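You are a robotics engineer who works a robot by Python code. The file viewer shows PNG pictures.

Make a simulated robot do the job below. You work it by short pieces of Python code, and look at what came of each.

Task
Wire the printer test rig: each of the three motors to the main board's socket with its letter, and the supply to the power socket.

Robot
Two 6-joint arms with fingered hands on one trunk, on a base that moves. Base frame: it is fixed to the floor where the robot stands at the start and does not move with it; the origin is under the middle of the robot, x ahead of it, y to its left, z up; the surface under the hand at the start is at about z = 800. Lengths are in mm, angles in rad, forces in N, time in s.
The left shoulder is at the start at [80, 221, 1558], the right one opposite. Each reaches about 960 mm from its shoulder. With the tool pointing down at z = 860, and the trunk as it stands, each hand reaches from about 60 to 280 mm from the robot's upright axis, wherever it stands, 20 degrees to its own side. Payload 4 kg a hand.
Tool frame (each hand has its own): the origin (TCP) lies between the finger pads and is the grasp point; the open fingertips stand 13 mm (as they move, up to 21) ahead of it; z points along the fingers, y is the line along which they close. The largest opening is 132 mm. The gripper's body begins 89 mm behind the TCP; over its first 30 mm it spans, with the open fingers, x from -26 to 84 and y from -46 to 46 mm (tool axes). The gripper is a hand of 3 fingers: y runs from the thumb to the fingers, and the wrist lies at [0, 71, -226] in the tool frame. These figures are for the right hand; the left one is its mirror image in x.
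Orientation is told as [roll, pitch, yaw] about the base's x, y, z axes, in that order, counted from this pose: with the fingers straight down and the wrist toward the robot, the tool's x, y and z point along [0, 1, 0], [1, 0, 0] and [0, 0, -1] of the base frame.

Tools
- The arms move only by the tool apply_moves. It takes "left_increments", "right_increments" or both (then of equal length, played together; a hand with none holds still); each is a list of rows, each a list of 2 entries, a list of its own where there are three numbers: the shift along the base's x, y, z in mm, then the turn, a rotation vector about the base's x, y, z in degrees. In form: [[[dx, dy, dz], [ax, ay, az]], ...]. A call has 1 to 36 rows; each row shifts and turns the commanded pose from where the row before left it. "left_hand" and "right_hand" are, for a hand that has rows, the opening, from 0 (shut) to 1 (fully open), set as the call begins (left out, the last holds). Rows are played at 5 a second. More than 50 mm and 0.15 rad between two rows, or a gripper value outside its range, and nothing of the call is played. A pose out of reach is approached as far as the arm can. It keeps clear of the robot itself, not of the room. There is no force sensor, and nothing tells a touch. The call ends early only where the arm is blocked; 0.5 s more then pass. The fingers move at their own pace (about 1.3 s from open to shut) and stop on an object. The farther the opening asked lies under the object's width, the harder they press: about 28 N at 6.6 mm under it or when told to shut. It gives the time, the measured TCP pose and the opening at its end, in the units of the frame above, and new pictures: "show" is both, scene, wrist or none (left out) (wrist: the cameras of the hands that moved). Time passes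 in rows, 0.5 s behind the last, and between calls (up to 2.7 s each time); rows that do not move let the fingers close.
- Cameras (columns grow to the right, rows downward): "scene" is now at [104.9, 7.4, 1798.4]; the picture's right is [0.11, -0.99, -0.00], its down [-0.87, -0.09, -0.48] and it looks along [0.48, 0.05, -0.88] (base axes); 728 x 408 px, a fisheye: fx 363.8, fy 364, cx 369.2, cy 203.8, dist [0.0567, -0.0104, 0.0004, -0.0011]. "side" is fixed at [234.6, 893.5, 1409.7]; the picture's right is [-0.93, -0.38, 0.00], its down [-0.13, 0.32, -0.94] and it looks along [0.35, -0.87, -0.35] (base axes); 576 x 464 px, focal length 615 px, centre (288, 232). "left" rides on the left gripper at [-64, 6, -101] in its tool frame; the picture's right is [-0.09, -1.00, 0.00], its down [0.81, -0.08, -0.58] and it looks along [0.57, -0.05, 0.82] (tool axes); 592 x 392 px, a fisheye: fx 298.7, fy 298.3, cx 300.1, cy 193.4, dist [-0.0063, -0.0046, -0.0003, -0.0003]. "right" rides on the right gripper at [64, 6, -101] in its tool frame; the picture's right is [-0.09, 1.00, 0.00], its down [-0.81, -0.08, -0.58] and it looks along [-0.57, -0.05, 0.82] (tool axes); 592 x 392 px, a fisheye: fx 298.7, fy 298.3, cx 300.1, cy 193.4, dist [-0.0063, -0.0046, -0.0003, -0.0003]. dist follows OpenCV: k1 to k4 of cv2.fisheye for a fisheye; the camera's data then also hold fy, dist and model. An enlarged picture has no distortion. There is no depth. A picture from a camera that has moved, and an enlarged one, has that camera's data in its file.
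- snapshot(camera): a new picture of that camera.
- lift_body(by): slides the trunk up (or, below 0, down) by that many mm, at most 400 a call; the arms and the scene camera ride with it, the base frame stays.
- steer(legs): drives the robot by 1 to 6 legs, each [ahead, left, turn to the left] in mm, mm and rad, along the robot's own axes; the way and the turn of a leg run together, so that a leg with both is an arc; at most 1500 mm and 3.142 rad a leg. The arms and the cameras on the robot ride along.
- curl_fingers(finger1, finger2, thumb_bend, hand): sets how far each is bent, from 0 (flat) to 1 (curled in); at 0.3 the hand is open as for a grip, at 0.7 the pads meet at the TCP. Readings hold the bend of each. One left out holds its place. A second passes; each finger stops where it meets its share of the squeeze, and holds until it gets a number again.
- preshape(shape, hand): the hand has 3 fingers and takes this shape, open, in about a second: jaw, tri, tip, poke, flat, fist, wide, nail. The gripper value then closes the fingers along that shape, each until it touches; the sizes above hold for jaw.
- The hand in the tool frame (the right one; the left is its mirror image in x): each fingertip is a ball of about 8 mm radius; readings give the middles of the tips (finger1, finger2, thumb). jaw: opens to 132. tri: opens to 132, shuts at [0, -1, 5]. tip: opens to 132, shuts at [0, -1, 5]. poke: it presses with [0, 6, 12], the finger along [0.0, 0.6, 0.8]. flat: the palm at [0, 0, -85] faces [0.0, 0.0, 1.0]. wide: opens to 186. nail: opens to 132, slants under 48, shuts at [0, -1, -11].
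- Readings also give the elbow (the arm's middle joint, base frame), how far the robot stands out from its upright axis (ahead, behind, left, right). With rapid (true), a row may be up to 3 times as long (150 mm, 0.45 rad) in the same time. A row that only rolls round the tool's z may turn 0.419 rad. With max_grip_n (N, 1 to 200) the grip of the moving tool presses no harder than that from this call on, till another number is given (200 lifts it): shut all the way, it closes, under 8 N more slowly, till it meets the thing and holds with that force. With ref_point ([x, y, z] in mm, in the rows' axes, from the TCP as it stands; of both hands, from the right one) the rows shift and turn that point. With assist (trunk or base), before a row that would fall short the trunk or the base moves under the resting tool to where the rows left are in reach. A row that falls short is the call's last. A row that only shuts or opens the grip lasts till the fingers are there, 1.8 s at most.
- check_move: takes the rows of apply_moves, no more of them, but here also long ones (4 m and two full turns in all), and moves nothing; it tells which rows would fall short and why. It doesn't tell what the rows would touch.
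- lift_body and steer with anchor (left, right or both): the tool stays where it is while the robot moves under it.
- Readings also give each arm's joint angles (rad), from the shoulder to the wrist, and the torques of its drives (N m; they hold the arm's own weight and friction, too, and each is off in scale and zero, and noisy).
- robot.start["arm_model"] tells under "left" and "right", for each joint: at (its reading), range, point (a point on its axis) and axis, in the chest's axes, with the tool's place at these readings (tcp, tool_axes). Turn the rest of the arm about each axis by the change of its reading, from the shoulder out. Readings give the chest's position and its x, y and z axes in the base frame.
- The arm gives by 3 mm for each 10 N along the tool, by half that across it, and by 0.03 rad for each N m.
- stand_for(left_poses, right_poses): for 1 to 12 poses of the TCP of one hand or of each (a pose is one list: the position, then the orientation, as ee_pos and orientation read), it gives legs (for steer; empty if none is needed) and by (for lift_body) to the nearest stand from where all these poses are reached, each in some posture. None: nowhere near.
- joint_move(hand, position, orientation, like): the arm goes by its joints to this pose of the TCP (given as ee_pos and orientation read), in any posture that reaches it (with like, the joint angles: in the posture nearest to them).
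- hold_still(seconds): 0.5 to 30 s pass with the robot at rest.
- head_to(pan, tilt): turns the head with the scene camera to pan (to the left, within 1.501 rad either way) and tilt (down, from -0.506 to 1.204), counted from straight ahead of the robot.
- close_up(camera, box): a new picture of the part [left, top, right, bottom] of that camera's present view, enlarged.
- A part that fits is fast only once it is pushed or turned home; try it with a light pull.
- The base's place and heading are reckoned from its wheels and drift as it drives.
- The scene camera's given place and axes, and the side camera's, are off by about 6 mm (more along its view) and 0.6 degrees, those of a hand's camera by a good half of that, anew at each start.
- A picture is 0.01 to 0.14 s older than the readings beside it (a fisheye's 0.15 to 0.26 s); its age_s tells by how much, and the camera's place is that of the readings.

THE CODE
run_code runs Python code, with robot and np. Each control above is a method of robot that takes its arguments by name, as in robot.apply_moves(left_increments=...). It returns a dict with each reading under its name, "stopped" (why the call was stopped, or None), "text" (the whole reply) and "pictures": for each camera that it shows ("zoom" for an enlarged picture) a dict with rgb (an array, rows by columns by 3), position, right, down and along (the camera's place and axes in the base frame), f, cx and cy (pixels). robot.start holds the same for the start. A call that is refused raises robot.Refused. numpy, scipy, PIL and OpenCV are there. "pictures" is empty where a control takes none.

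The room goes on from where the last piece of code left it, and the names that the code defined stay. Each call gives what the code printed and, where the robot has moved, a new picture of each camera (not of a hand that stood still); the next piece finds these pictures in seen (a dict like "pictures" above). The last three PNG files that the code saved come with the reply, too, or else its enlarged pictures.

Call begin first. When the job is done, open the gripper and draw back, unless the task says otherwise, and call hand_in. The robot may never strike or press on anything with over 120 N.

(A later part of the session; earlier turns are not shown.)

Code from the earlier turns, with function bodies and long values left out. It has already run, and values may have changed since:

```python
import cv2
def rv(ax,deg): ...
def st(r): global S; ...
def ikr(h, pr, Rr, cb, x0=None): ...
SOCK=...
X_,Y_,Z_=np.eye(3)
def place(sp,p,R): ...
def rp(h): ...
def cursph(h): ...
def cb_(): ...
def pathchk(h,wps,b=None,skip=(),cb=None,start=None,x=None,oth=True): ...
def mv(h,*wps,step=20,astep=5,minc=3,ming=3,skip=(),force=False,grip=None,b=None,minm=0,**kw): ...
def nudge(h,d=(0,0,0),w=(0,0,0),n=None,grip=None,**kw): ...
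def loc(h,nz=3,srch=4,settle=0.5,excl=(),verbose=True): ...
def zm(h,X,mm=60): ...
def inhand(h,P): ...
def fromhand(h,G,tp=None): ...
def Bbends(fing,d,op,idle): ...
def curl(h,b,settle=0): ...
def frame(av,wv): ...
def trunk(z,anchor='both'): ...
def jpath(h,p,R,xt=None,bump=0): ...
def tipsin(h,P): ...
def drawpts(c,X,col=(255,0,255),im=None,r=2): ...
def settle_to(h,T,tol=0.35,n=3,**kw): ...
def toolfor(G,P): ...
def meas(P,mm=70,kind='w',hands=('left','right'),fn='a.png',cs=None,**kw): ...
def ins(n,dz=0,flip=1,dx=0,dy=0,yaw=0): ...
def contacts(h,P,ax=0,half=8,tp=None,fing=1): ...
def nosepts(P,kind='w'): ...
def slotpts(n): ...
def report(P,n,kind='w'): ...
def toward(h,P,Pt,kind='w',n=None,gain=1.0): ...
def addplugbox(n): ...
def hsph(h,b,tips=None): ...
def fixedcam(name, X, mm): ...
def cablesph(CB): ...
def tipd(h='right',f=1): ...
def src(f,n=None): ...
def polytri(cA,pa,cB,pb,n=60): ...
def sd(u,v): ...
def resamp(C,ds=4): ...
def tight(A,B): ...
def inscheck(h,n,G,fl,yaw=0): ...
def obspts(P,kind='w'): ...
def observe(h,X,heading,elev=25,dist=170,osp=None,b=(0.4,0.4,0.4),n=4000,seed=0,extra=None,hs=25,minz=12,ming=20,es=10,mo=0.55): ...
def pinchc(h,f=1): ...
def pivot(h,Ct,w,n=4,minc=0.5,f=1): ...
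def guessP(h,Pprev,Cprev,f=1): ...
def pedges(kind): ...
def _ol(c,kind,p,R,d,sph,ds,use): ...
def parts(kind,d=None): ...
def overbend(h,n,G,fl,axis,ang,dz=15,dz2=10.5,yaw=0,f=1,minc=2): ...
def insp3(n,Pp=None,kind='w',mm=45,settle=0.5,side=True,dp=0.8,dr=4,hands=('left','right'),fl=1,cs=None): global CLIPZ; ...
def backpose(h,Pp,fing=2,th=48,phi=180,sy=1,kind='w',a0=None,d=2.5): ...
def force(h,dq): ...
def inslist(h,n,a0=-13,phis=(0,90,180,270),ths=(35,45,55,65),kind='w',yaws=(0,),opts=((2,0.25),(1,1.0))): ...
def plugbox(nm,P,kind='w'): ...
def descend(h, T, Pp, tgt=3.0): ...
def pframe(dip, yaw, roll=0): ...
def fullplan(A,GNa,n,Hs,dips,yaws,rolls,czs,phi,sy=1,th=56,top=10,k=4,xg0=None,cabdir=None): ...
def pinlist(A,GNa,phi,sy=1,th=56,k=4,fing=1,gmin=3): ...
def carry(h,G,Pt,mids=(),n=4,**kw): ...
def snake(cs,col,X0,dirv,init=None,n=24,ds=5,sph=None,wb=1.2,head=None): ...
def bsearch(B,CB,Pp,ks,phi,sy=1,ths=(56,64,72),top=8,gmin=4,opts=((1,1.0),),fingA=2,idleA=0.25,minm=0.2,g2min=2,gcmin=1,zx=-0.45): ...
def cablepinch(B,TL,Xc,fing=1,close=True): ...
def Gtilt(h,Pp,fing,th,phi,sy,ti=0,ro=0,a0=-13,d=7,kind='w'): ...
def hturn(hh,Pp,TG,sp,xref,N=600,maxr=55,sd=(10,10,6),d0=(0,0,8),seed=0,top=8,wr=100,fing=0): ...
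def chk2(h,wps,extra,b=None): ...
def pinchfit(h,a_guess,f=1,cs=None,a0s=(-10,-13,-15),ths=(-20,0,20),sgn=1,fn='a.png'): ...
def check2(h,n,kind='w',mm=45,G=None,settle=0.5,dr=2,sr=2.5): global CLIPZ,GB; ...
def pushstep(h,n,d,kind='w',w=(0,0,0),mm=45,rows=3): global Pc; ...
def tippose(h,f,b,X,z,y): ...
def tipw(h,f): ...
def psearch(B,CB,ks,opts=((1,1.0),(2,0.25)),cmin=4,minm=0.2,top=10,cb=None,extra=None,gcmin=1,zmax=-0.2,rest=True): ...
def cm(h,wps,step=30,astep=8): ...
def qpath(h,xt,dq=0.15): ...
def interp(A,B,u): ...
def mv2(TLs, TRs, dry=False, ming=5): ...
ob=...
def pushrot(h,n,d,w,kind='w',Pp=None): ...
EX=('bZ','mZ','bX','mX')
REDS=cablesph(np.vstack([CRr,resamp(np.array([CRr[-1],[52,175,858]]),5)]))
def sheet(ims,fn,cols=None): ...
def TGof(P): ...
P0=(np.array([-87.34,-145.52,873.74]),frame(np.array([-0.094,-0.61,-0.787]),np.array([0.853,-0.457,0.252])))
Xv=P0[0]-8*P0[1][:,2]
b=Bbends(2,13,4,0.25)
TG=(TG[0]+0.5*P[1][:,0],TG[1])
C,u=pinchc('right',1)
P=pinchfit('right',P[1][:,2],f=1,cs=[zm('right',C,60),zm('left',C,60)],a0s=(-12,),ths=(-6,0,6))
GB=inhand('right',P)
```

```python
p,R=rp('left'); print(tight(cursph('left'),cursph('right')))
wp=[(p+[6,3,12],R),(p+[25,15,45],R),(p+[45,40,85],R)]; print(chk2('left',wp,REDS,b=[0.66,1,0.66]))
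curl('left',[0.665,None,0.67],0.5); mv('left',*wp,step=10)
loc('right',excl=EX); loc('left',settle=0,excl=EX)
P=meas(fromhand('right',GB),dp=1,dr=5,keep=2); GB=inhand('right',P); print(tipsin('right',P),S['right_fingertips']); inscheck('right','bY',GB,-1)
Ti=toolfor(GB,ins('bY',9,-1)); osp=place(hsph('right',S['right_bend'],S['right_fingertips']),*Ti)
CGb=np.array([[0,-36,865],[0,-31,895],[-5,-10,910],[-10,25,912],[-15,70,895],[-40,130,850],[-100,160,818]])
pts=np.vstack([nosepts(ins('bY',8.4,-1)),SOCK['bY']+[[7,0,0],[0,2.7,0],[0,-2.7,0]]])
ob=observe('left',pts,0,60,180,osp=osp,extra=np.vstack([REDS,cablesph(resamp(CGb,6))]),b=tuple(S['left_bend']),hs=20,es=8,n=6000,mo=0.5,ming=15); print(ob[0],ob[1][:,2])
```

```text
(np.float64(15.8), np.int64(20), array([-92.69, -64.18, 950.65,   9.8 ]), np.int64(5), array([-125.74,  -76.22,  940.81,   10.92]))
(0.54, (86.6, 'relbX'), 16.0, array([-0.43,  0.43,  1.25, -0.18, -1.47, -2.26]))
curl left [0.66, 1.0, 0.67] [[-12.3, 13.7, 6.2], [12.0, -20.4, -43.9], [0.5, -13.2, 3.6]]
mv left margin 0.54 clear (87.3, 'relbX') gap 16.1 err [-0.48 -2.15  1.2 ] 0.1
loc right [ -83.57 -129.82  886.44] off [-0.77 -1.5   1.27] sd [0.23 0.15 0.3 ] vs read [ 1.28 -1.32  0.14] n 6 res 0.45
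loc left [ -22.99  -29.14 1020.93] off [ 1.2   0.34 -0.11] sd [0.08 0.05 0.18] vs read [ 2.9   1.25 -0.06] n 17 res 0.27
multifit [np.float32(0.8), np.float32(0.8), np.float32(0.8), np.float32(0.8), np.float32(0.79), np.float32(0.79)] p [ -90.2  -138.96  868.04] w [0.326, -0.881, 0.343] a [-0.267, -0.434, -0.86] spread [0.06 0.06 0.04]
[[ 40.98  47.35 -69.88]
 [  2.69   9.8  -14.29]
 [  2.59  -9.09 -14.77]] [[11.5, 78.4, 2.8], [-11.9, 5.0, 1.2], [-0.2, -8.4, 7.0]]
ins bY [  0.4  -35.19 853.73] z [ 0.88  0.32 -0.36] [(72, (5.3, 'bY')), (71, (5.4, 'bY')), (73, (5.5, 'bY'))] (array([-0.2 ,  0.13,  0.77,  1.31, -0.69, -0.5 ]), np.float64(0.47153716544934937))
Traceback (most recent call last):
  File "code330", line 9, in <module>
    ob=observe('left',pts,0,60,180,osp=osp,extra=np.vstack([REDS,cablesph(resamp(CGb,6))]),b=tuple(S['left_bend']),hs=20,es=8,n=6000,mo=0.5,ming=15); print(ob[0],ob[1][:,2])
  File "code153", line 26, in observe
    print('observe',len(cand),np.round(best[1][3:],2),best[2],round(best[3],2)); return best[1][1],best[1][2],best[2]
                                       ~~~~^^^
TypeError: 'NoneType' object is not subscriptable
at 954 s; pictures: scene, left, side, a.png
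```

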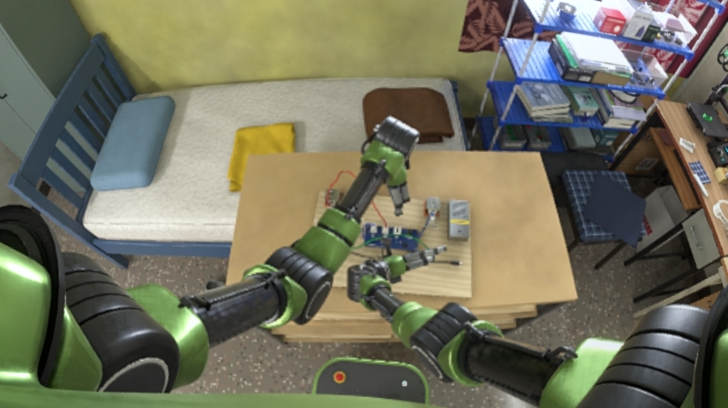

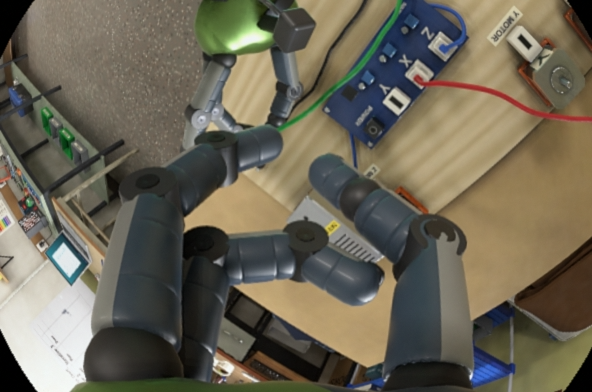

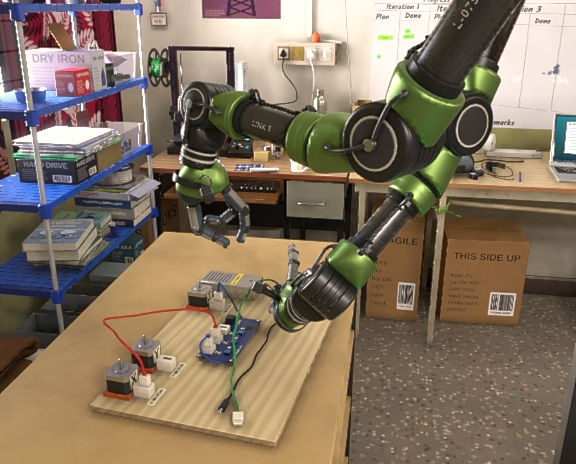

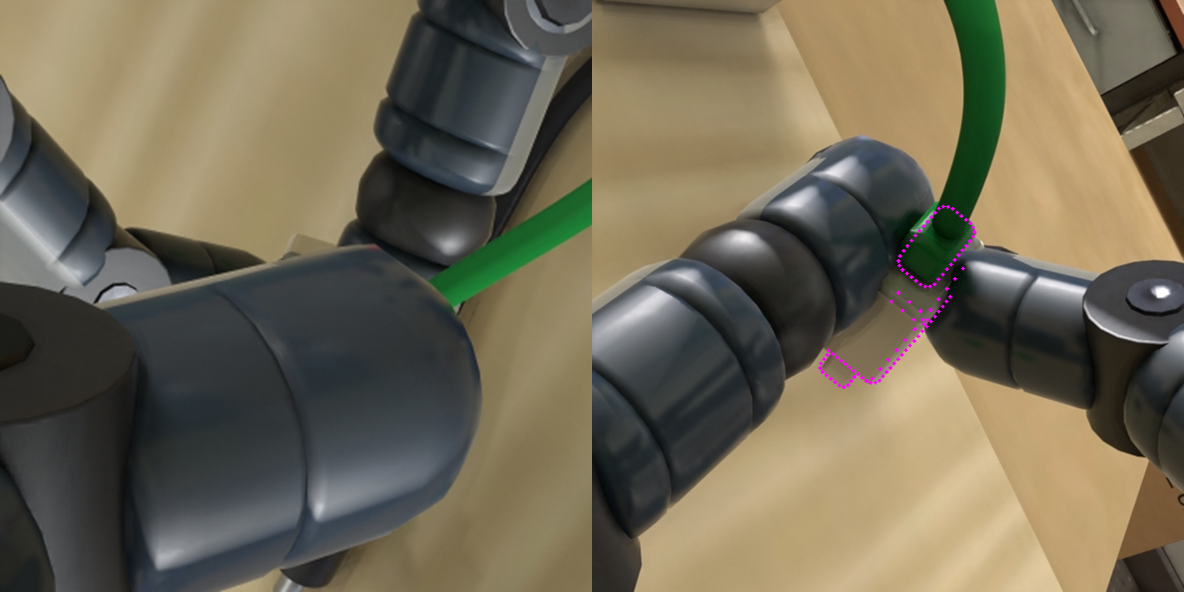

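```python
P1=(np.array([-70,-150,890.]),ins('bY',0,-1,yaw=-5)[1])
wp=carry('right',GB,P1,n=7); r_=pathchk('right',wp); print(r_); cm('right',wp,10,4)
if r_[0]>0.05: mv('right',*wp,step=10,astep=4)
trunk(1520)
for hd,el in ((10,58),(50,45),(-30,50)):
    try: ob=observe('left',pts,hd,el,190,osp=osp,extra=np.vstack([REDS,cablesph(resamp(CGb,6))]),b=tuple(S['left_bend']),hs=18,es=8,n=4000,mo=0.5,ming=15); print(ob[0],ob[1][:,2])
    except Exception as e: print(hd,el,'none')
```

```text
(0.361, (32.5, 'rig'), 61.1, array([ 0.13, -0.23,  1.37,  1.05, -0.98, -0.31]))
21 every row is in reach
right fingertips at the last pose, as now bent (base frame): [[725.0, -183.0, 961.0], [685.0, -146.0, 905.0], [684.0, -127.0, 905.0]]
mv right margin 0.361 clear (32.5, 'rig') gap 61.1 err [-2.43 -0.44 -0.07] 0.6
trunk [-569.08   -5.99 1522.49    0.23]
observe 1151 [ -1.72  62.27 210.79   0.56] [-0.58  0.64  0.58 -0.93 -0.45 -2.42] 0.28
[117.18 -75.82 904.4 ] [ 0.35  0.21 -0.91]
observe 456 [ 62.36  42.12 215.01   0.67] [-0.22  0.63  0.71  0.14 -0.89 -2.49] 0.41
[ 82.47   2.78 910.75] [-0.22 -0.48 -0.85]
-30 50 none
at 961 s; pictures: scene, right, side
```

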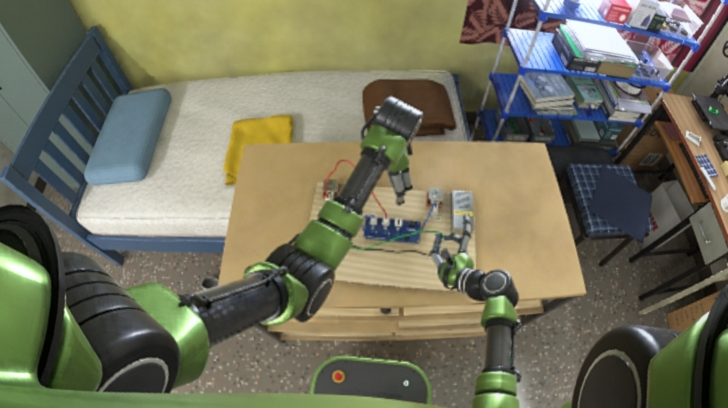

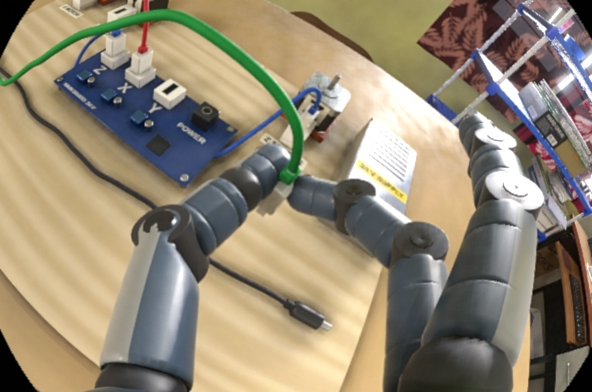

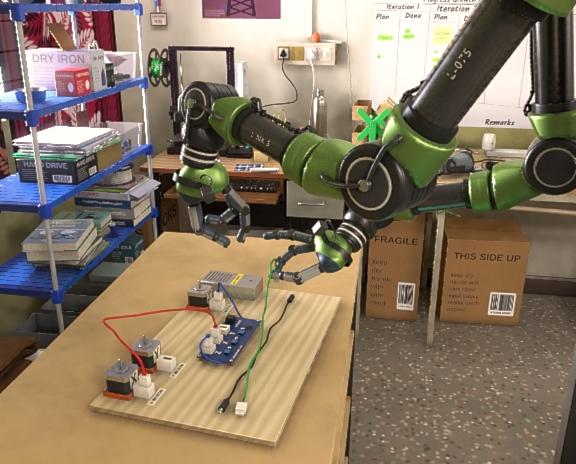

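```python
ob=observe('left',pts,30,48,190,osp=osp,extra=np.vstack([REDS,cablesph(resamp(CGb,6))]),b=tuple(S['left_bend']),hs=12,es=7,n=6000,mo=0.4,ming=18,minz=18); print(ob[0],ob[1][:,2])
wp=jpath('left',*ob,bump=25); r_=chk2('left',wp,REDS); print(r_); cm('left',wp)
if r_[0]>0 and r_[2]>10: mv('left',*wp,step=25,astep=6)
wp=carry('right',GB,ins('bY',30,-1),mids=[(np.array([-25,-105,897.]),ins('bY',0,-1)[1]),(np.array([0,-55,885.]),ins('bY',0,-1)[1])],n=3); r_=chk2('right',wp,REDS); print(r_)
mv('right',*wp,step=10,astep=4)
loc('right',excl=EX); loc('left',settle=0,excl=EX)
P=meas(fromhand('right',GB),dp=1,dr=6,keep=2,fn=None); GB=inhand('right',P); print(tipsin('right',P)); report(P,'bY')
sheet(meas.ims+[cv2.resize(fixedcam('side',np.array([-60,60,840.]),400)['rgb'],(592,477))],'a.png',3)
```

```text
observe 1157 [ 26.79  53.36 212.97   0.78] [-0.44  0.59  0.73 -0.39 -0.45 -2.6 ] 0.4
[127.51 -50.98 906.05] [ 0.2  -0.08 -0.98]
(0.402, (75.0, 'rig'), 72.1, array([-0.44,  0.59,  0.73, -0.39, -0.45, -2.6 ]))
10 every row is in reach
left fingertips at the last pose, as now bent (base frame): [[858.0, -3.0, 897.0], [880.0, -26.0, 954.0], [884.0, -17.0, 905.0]]
mv left margin 0.402 clear (75.0, 'rig') gap 130.3 err [ 1.93  0.57 -0.36] 0.4
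(0.877, (16.4, 'relbX'), 19.8, array([-0.2 , -0.04,  1.28,  0.99, -0.83, -0.06]))
mv right margin 0.877 clear (16.4, 'relbX') gap 39.2 err [ 2.09 -0.5   0.56] 0.3
loc right [  3.8  -35.05 884.41] off [-0.05 -0.34  0.71] sd [0.06 0.05 0.11] vs read [1.42 0.74 0.01] n 14 res 0.45
loc left [130.21 -49.3  906.11] off [ 0.61  0.34 -0.  ] sd [0.29 0.2  0.42] vs read [-0.06 -0.01  1.32] n 5 res 0.17
multifit [np.float32(0.79), np.float32(0.79), np.float32(0.79), np.float32(0.78), np.float32(0.77), np.float32(0.74)] p [  2.24 -35.48 863.26] w [1.0, -0.001, 0.01] a [0.01, -0.018, -1.0] spread [0.06 0.02 0.05]
[[ 43.14  48.75 -68.1 ]
 [  3.44  10.62 -13.89]
 [  3.99  -7.27 -15.39]]
tip-slot [ 2.32  0.39 24.2 ] seat gap 31.1 tilt x,y [ 0.59 -1.03] yaw -0.0
side off [2.   2.75 0.  ] 11 [0.37 0.37 0.  ]
at 968 s; pictures: scene, right, left, side, a.png
```

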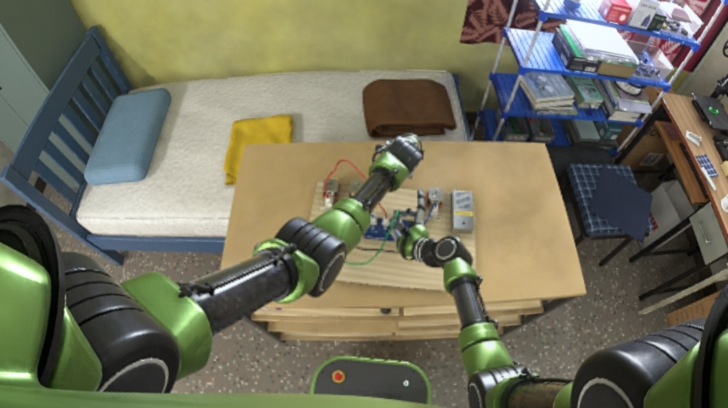

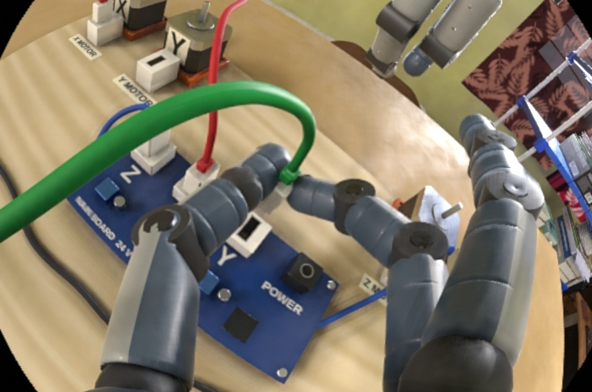

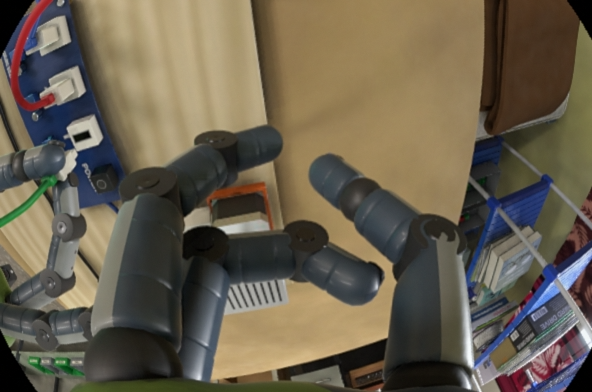

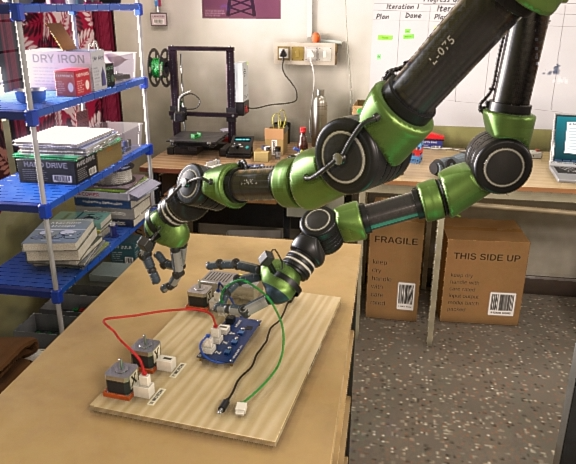

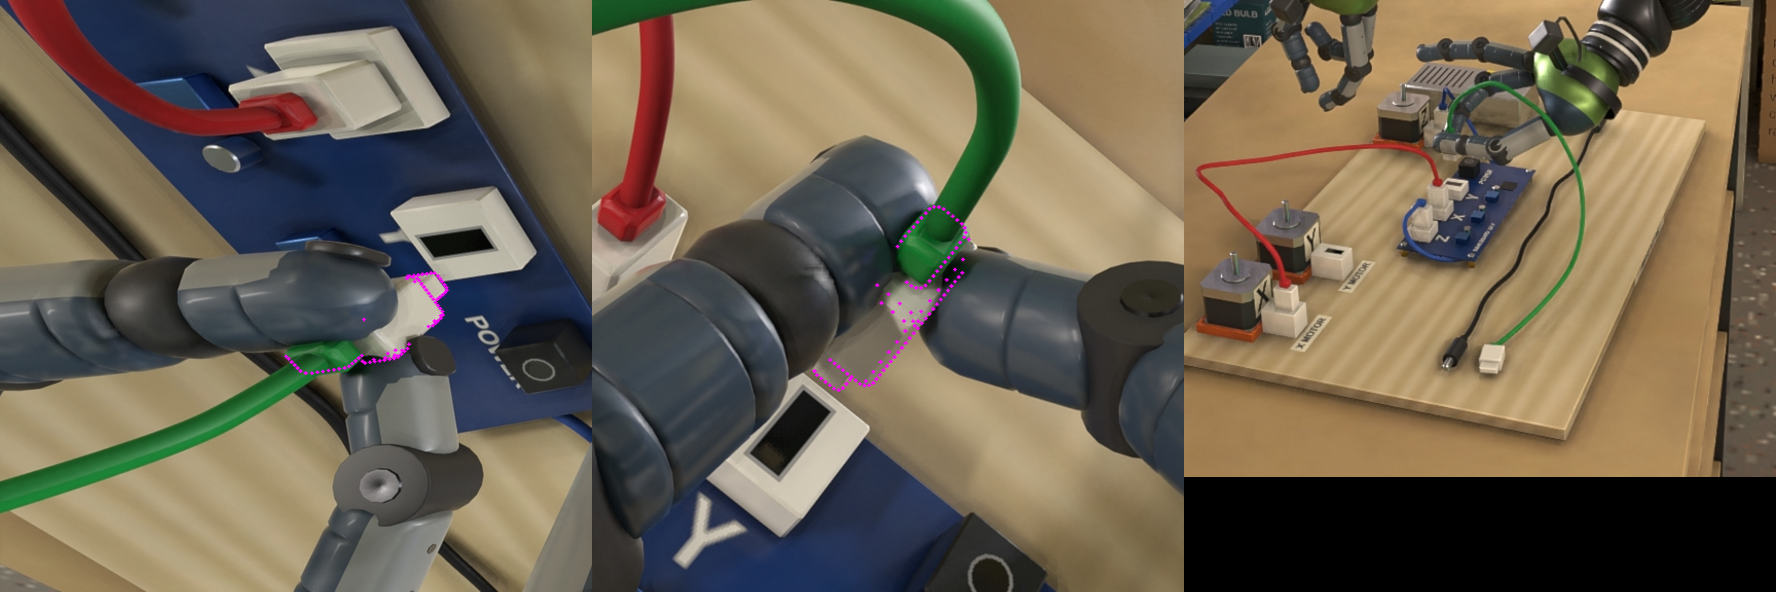

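```python
toward('right',P,ins('bY',10.5,-1),n=5); P=check2('right','bY',dr=3,sr=4)
toward('right',P,ins('bY',8.2,-1)); P=check2('right','bY')
```

```text
nudge [ -2.03  -0.9  -20.61] [1.03 0.59 0.05]
multifit [np.float32(0.8), np.float32(0.8), np.float32(0.8), np.float32(0.79), np.float32(0.79), np.float32(0.79)] p [ -0.49 -35.14 843.61] w [1.0, -0.01, -0.009] a [-0.009, 0.012, -1.0] spread [0.   0.13 0.01]
tip-slot [-0.54  0.94  4.54] seat gap 11.44 tilt x,y [-0.51  0.69] yaw -0.6
in hand [-0.18 -0.03 -0.16] [ 0.7  -0.54  0.5 ]
nudge [ 0.29 -0.59 -3.23] [-0.69 -0.51  0.57]
multifit [np.float32(0.81), np.float32(0.79), np.float32(0.79), np.float32(0.79), np.float32(0.79), np.float32(0.79)] p [ -0.74 -36.51 840.61] w [0.998, 0.061, 0.014] a [0.014, 0.005, -1.0] spread [0.01 0.13 0.02]
tip-slot [-0.63 -0.48  1.55] seat gap 8.45 tilt x,y [0.79 0.31] yaw 3.5
in hand [-0.37  0.16 -0.56] [ 0.34  0.72 -3.43]
at 972 s; pictures: scene, right, side, a.png
```

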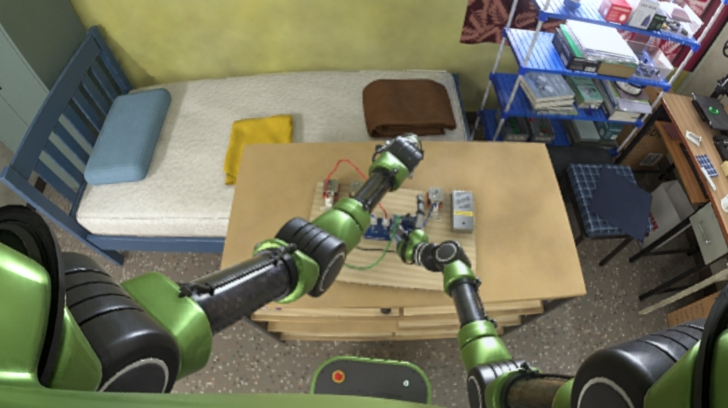

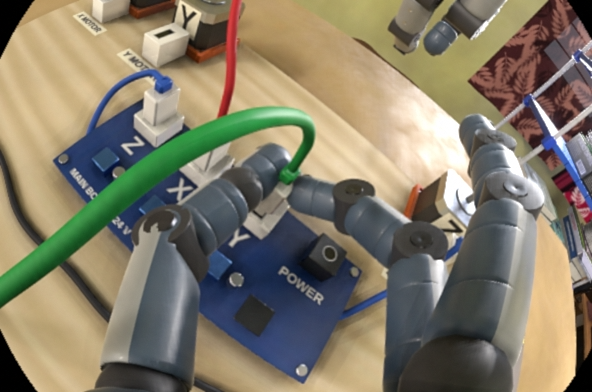

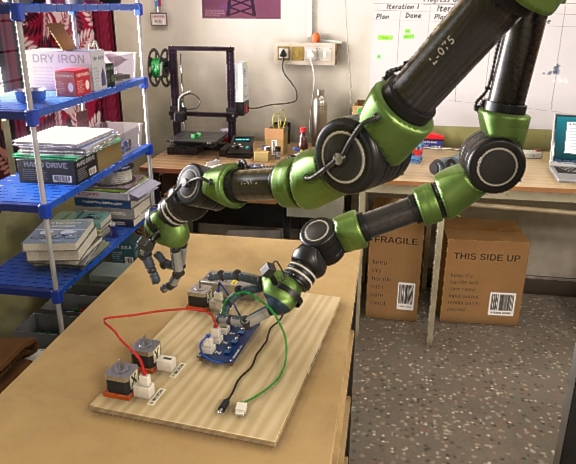

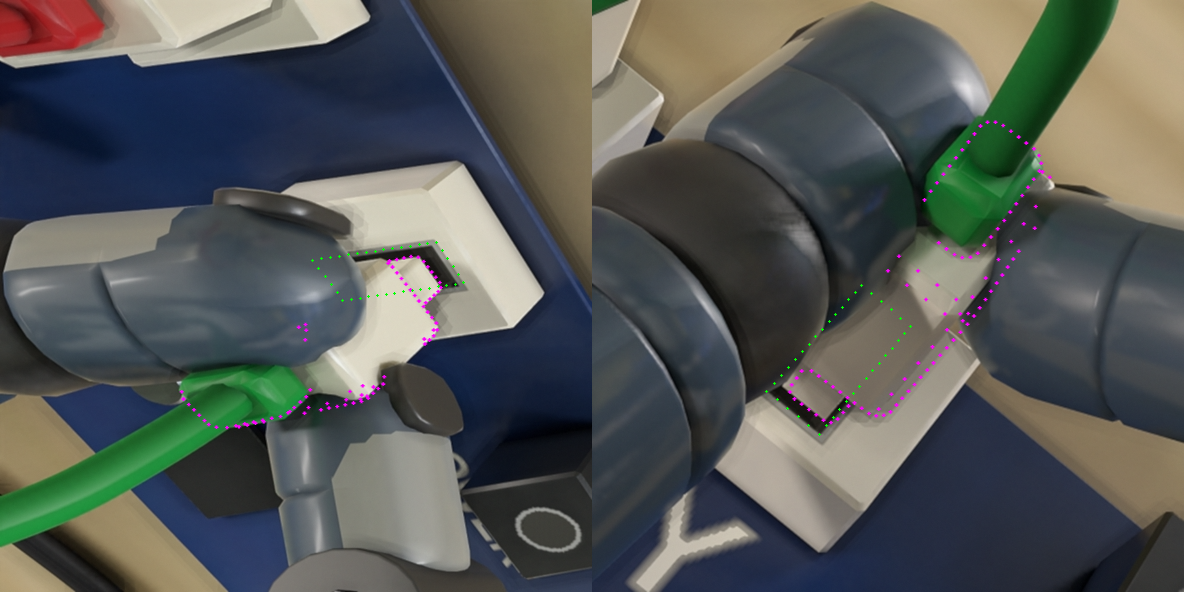

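```python
X_s=SOCK['bY']+[0,0,2]; cz=[zm('left',X_s+[3,0,0],24),zm('right',X_s+[-4,0,0],24)]
CLIPZ=SOCK['bY'][2]
Q=meas((P[0]+[0.3,0.4,0],ins('bY',0,-1)[1]),cs=meas.cs+cz,dp=0.3,dr=1,keep=3,fn=None,sp=0.8,sr=1.5); CLIPZ=0; report(Q,'bY')
sheet([drawpts(c_,slotpts('bY'),(0,255,0),im,1) for c_,im in zip(cz,meas.ims[2:])],'a.png',2)
```

```text
multifit [np.float32(0.84), np.float32(0.8), np.float32(0.8), np.float32(0.8), np.float32(0.8), np.float32(0.8)] p [ -0.75 -36.44 840.61] w [0.999, 0.036, 0.006] a [0.006, 0.008, -1.0] spread [0.02 0.08 0.  ]
tip-slot [-0.7  -0.39  1.55] seat gap 8.45 tilt x,y [0.35 0.47] yaw 2.0
at 972 s; pictures: a.png
```

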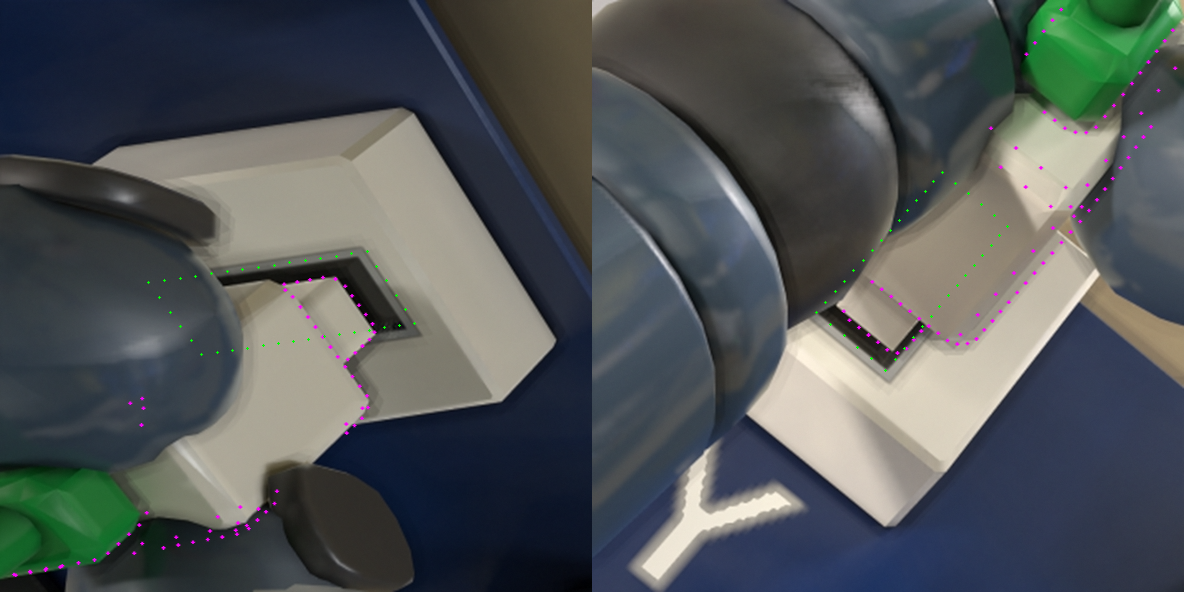

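```python
P=(Q[0]+[0.35,0.3,0],rv(Z_,-1)@Q[1]); GB=inhand('right',P)
nudge('right',[0.4,0.1,0],[0,0,-0.8],n=1); q0=np.array(S['right_joint torques'])
P=pushstep('right','bY',[0.2,0,-4])
```

```text
multifit [np.float32(0.8), np.float32(0.79), np.float32(0.79), np.float32(0.79), np.float32(0.79), np.float32(0.79)] p [  0.09 -36.44 838.05] w [0.999, 0.027, -0.03] a [-0.03, -0.014, -0.999] spread [0.02 0.01 0.01]
tip-slot [-0.1  -0.54 -1.01] seat gap 5.89 tilt x,y [-1.72 -0.81] yaw 1.5
in hand [-1.02  0.54 -0.33] [-1.1  -2.23 -1.53]
F [ 1.18  2.25 -4.6 ] [[-12.0, 4.7, 0.0], [-0.5, -7.0, 6.4]] [0.25, 0.73, 0.7]
at 974 s; pictures: scene, right, side, a.png
```

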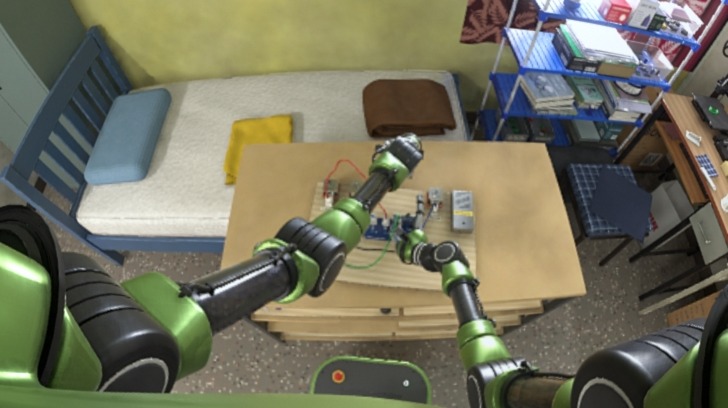

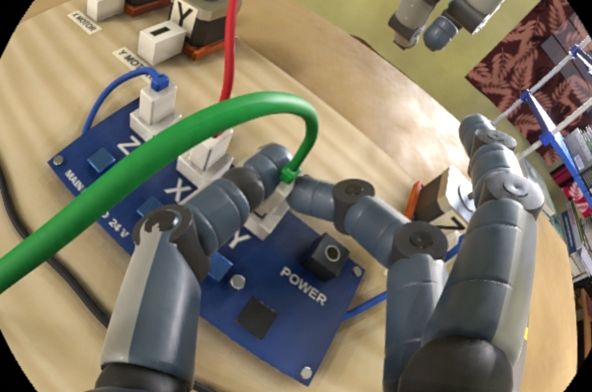

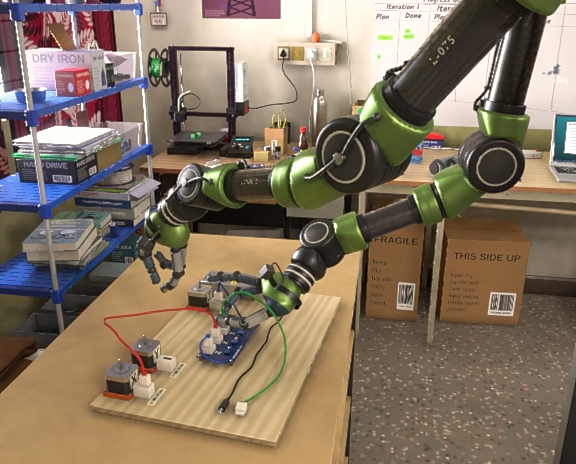

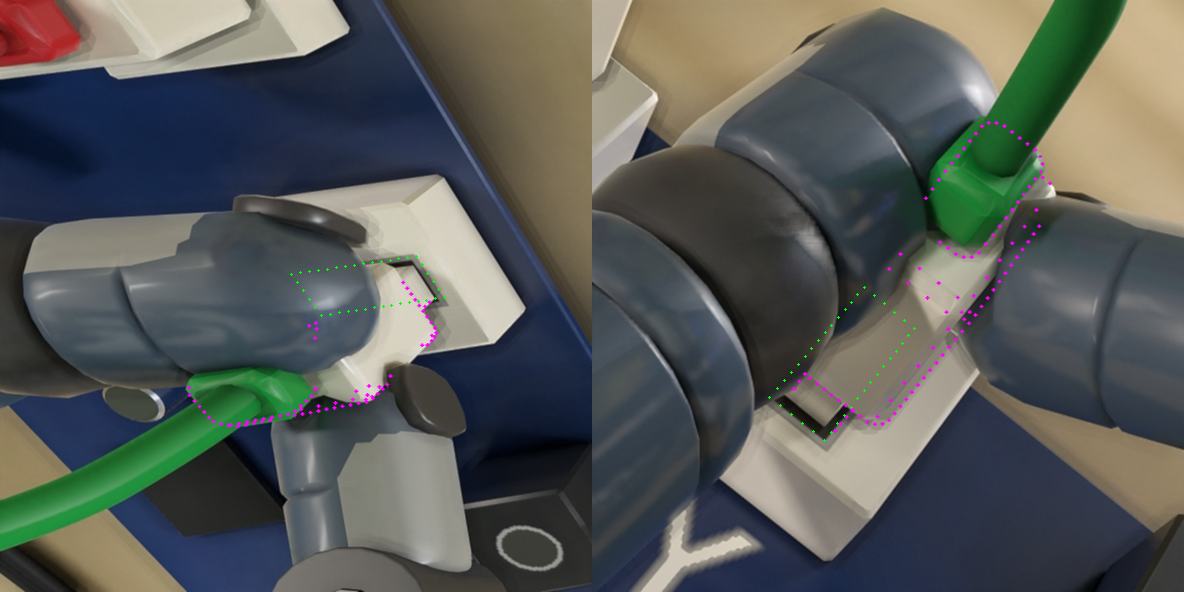

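```python
P=pushstep('right','bY',[-2.2,-0.2,-6])
```

```text
multifit [np.float32(0.79), np.float32(0.79), np.float32(0.79), np.float32(0.79), np.float32(0.79), np.float32(0.79)] p [ -0.15 -36.48 836.25] w [0.999, 0.034, -0.035] a [-0.036, 0.012, -0.999] spread [0.02 0.03 0.01]
tip-slot [-0.38 -0.4  -2.81] seat gap 4.08 tilt x,y [-2.04  0.67] yaw 1.9
in hand [ 0.09  0.16 -1.19] [ 1.31 -0.49 -0.43]
F [-0.14  1.5  -9.7 ] [[-11.9, 4.5, 0.2], [0.1, -7.2, 6.8]] [0.25, 0.73, 0.7]
at 975 s; pictures: scene, side, a.png
```

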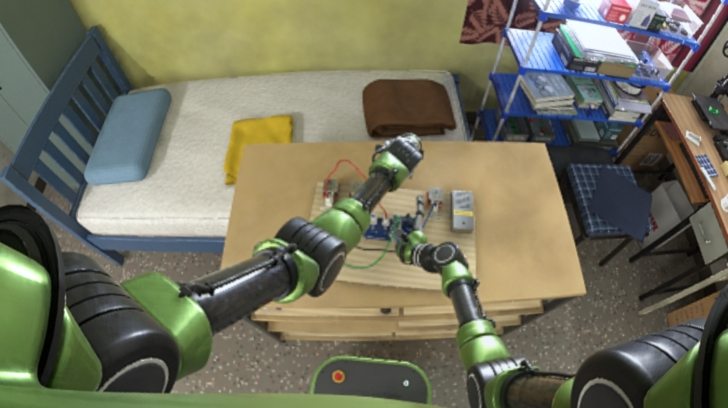

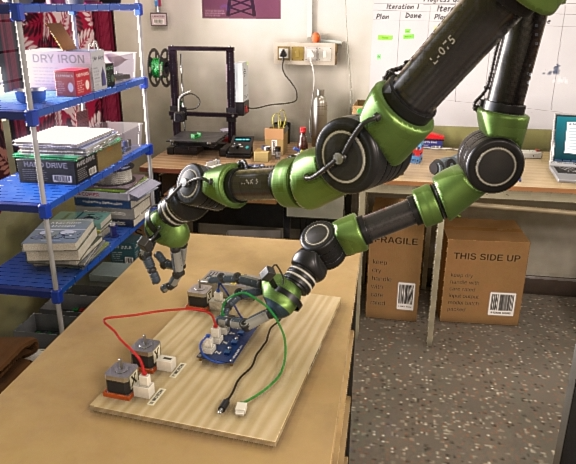

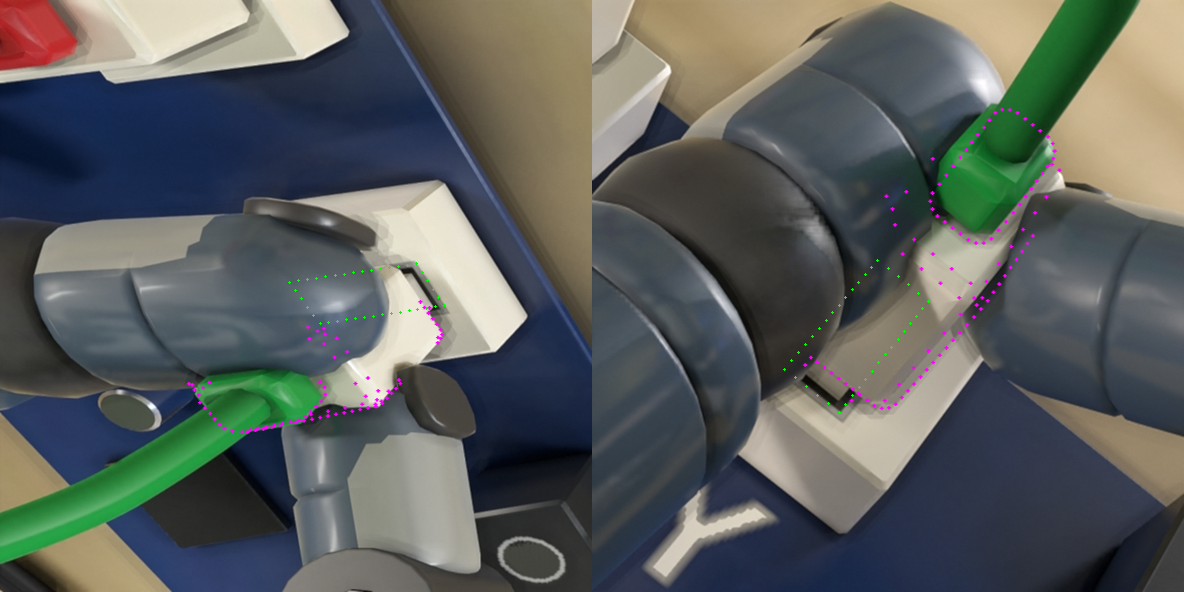

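```python
P=pushstep('right','bY',[-2.0,0,-6]); print(tipsin('right',P))
```

```text
multifit [np.float32(0.79), np.float32(0.79), np.float32(0.79), np.float32(0.79), np.float32(0.79), np.float32(0.79)] p [ -0.46 -36.42 832.27] w [0.998, 0.056, -0.008] a [-0.008, -0.001, -1.0] spread [0.03 0.02 0.01]
tip-slot [-0.5  -0.43 -6.79] seat gap 0.11 tilt x,y [-0.45 -0.05] yaw 3.2
in hand [ 0.99  0.4  -0.19] [-0.64  1.45 -1.27]
F [ -0.15   1.41 -14.35] [[-11.8, 6.2, 1.0], [-0.5, -5.9, 7.2]] [0.25, 0.72, 0.7]
[[ 38.33  49.54 -67.54]
 [  3.52  10.56 -12.22]
 [  5.41  -7.44 -13.33]]
at 977 s; pictures: scene, right, side, a.png
```

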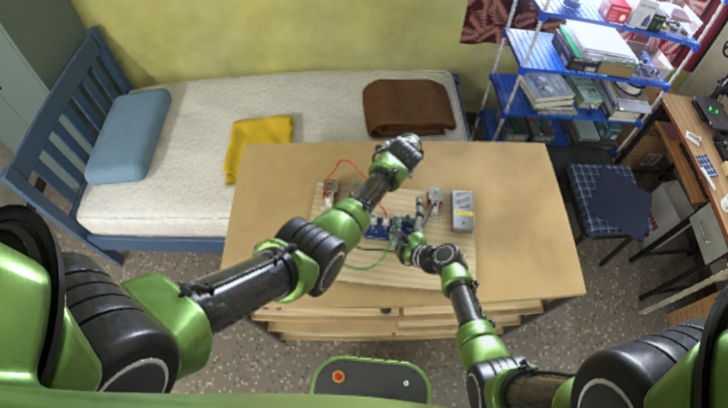

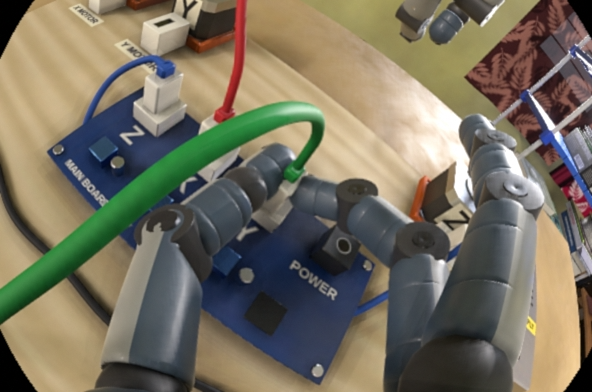

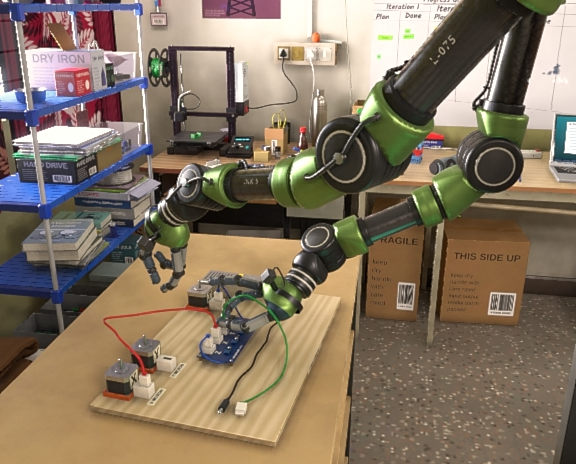

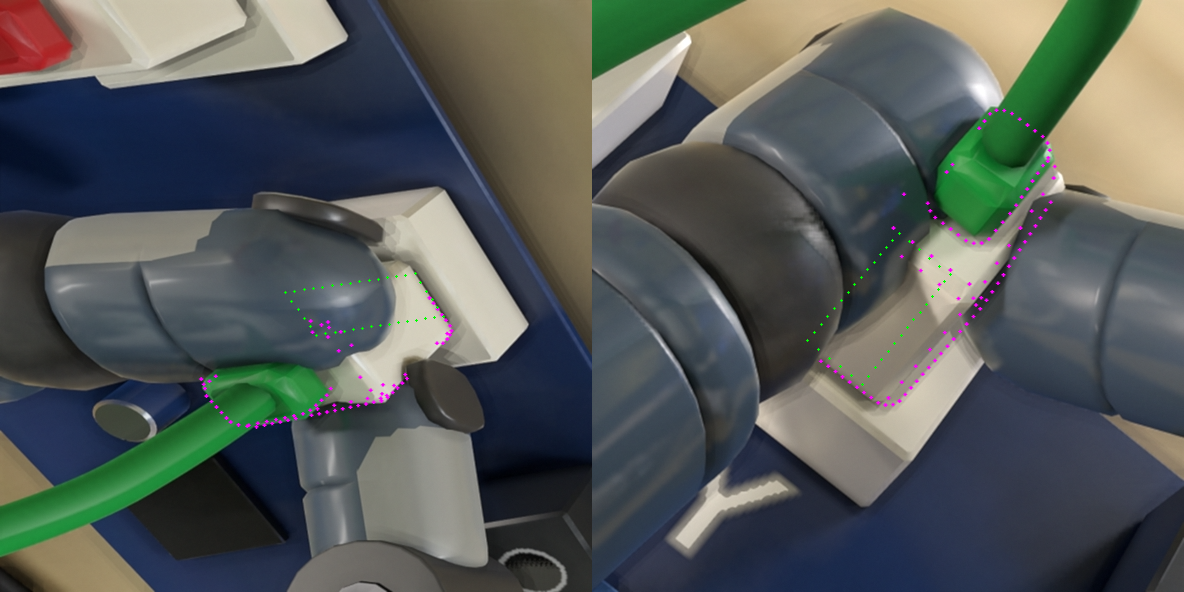

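```python
P=pushstep('right','bY',[-0.6,0,-3],rows=2)
nudge('right',[3,0,8],n=3); print(force('right',np.array(S['right_joint torques'])-q0))
for i in range(4):
    nudge('right',[0.5,0,2],n=2); F=force('right',np.array(S['right_joint torques'])-q0); print(F)
    if F[2]>3: break
P=check2('right','bY',dr=3,sr=4,G=inhand('right',P))
nudge('right',[0,0,-3],n=2); print(S['right_bend'],S['right_fingertips'])
curl('right',[None,0.675,0.665],0.5)
loc('right',excl=EX+('bY',),verbose=False); print(tipsin('right',P))
p,R=rp('right'); wp=[(p-R[:,2]*8+[0,2,2],R),(p-R[:,2]*22+[0,5,5],R),(p-R[:,2]*45+[0,-5,10],R)]; print(pathchk('right',wp)); mv('right',*wp,step=5,minc=-1)
EX=('bZ','mZ','bX','mX','bY'); Q=insp3('bY',fl=-1)
```

```text
multifit [np.float32(0.8), np.float32(0.8), np.float32(0.8), np.float32(0.8), np.float32(0.8), np.float32(0.8)] p [  0.2  -35.9  831.21] w [0.999, 0.043, -0.004] a [-0.006, 0.029, -1.0] spread [0.05 0.13 0.02]
tip-slot [ 0.18  0.29 -7.85] seat gap -0.95 tilt x,y [-0.32  1.63] yaw 2.5
in hand [ 0.65 -0.04 -0.16] [ 1.53 -0.06  0.79]
F [  0.29   0.23 -19.03] [[-11.8, 6.2, 1.0], [-0.5, -5.9, 7.2]] [0.25, 0.72, 0.7]
[ 1.29 -0.94 -5.63]
[0.29 1.82 0.22]
[-0.62  2.22  4.39]
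multifit [np.float32(0.79), np.float32(0.77), np.float32(0.77), np.float32(0.77), np.float32(0.76), np.float32(0.72)] p [ -1.13 -35.91 832.18] w [0.994, 0.107, -0.028] a [-0.025, -0.037, -0.999] spread [0.2  0.04 0.01]
tip-slot [-1.29 -0.17 -6.87] seat gap 0.02 tilt x,y [-1.41 -2.1 ] yaw 6.1
in hand [-3.33 -0.04  1.16] [-3.7  -1.52 -3.67]
[0.25, 0.73, 0.7] [[11.5, 78.4, 2.8], [-12.4, 3.8, -0.2], [-0.6, -7.1, 6.6]]
curl right [0.25, 0.67, 0.66] [[11.5, 78.4, 2.8], [-11.8, 12.8, 5.8], [0.1, -16.0, 5.0]]
[[ 35.52  53.84 -66.4 ]
 [ 10.17  15.14 -13.98]
 [  0.21 -14.16  -9.93]]
(0.837, (4.0, 'bY'), 52.0, array([-0.16, -0.14,  1.36,  1.02, -0.85, -0.11]))
mv right margin 0.837 clear (4.0, 'bY') gap 52.0 err [-3.57 -1.43  0.36] 0.2
side off [2.34 2.62 0.  ] 13 [0.45 0.35 0.  ]
multifit [np.float32(0.83), np.float32(0.83), np.float32(0.83), np.float32(0.83), np.float32(0.83), np.float32(0.83)] p [ -0.13 -35.89 832.18] w [1.0, 0.002, 0.025] a [0.025, -0.017, -1.0] spread [0.01 0.   0.  ]
tip-slot [ 0.06 -0.01 -6.88] seat gap 0.02 tilt x,y [ 1.45 -0.96] yaw 0.1
at 987 s; pictures: scene, right, side, a.png
```

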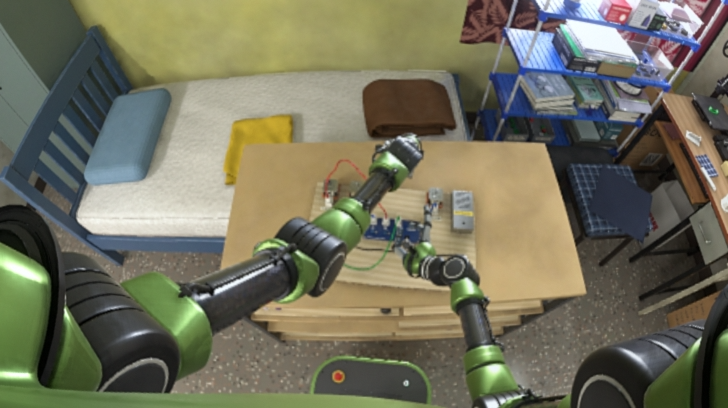

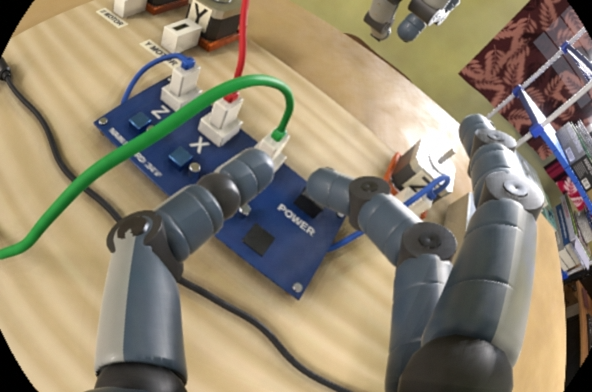

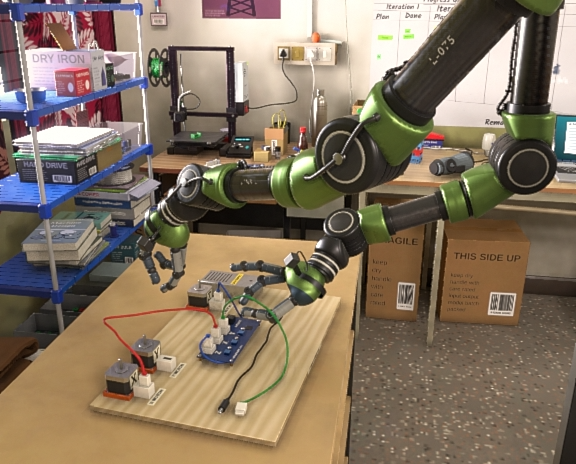

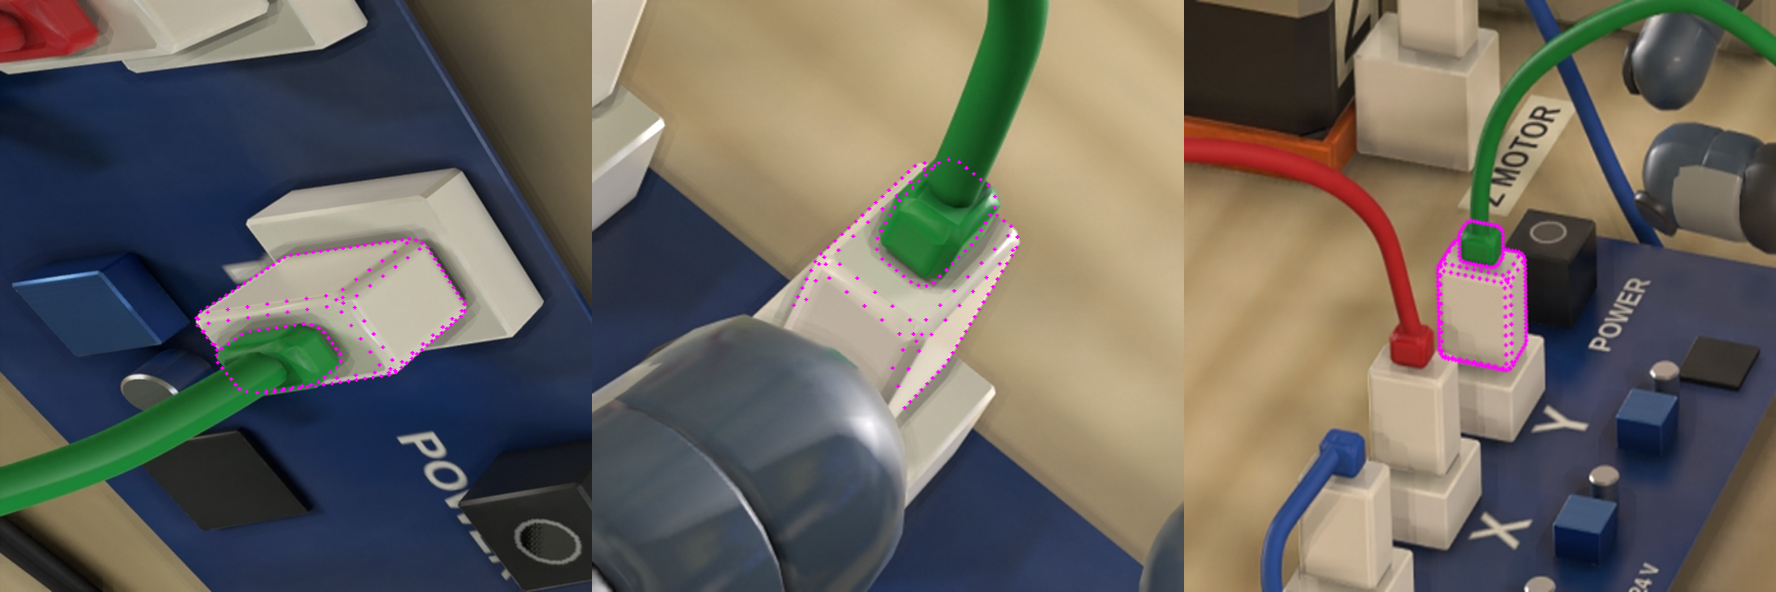

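```python
addplugbox('bY')
p,R=rp('right'); mv('right',(p+[-25,-25,15],R),(p+[-50,-45,60],R),step=15)
CGn=cablesph(resamp(np.array([[0,-36,860],[-8,-33,890],[-35,-20,908],[-70,10,900],[-105,55,870],[-125,110,830],[-118,150,818]]),6))
pl=(np.array([-90,265,935.]),None)
ptsR=np.array([[-110,60,865],[-125,110,830],[-115,165,817]])
T=tippose('left',0,[0.66,1,0.67],[-120,235,930],[0.25,-0.72,-0.64],[-0.9,-0.2,-0.1]); 
TLv=Gtilt('left',(np.array([-100,150,880.]),frame(-Z_,np.array([0.3,-0.95,0]))),1,55,0,1); TLv=(TLv[0]-TLv[1][:,2]*95+[0,10,0],TLv[1])
xt,m=ikr('left',*TLv,cb_(),np.array([0.3,-0.16,1.61,0.59,-0.95,-2.53])); print(TLv[0],xt,m)
p,R=rp('left'); up=(p+[-20,20,90],R); mv('left',up,step=25)
wq=jpath('left',*TLv,xt,bump=30); r_=chk2('left',wq,np.vstack([REDS,CGn])); print(r_); cm('left',wq)
```

```text
mv right margin 0.812 clear (36.7, 'blueR3') gap 94.9 err [-2.38 -0.02 -1.71] 0.2
[-116.72  237.07  954.45] [ 0.53 -0.15  1.74  0.64 -1.18 -2.67] 0.32881086889173483
mv left margin 0.19 clear (85.0, 'rig') gap 134.4 err [-3.89 -0.33  1.39] 0.2
(0.211, (120.1, 'liekL'), 83.1, array([ 0.53, -0.15,  1.74,  0.64, -1.18, -2.67]))
13 every row is in reach
left fingertips at the last pose, as now bent (base frame): [[580.0, 232.0, 948.0], [605.0, 285.0, 977.0], [606.0, 247.0, 945.0]]
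at 990 s; pictures: scene, right, left, side
```

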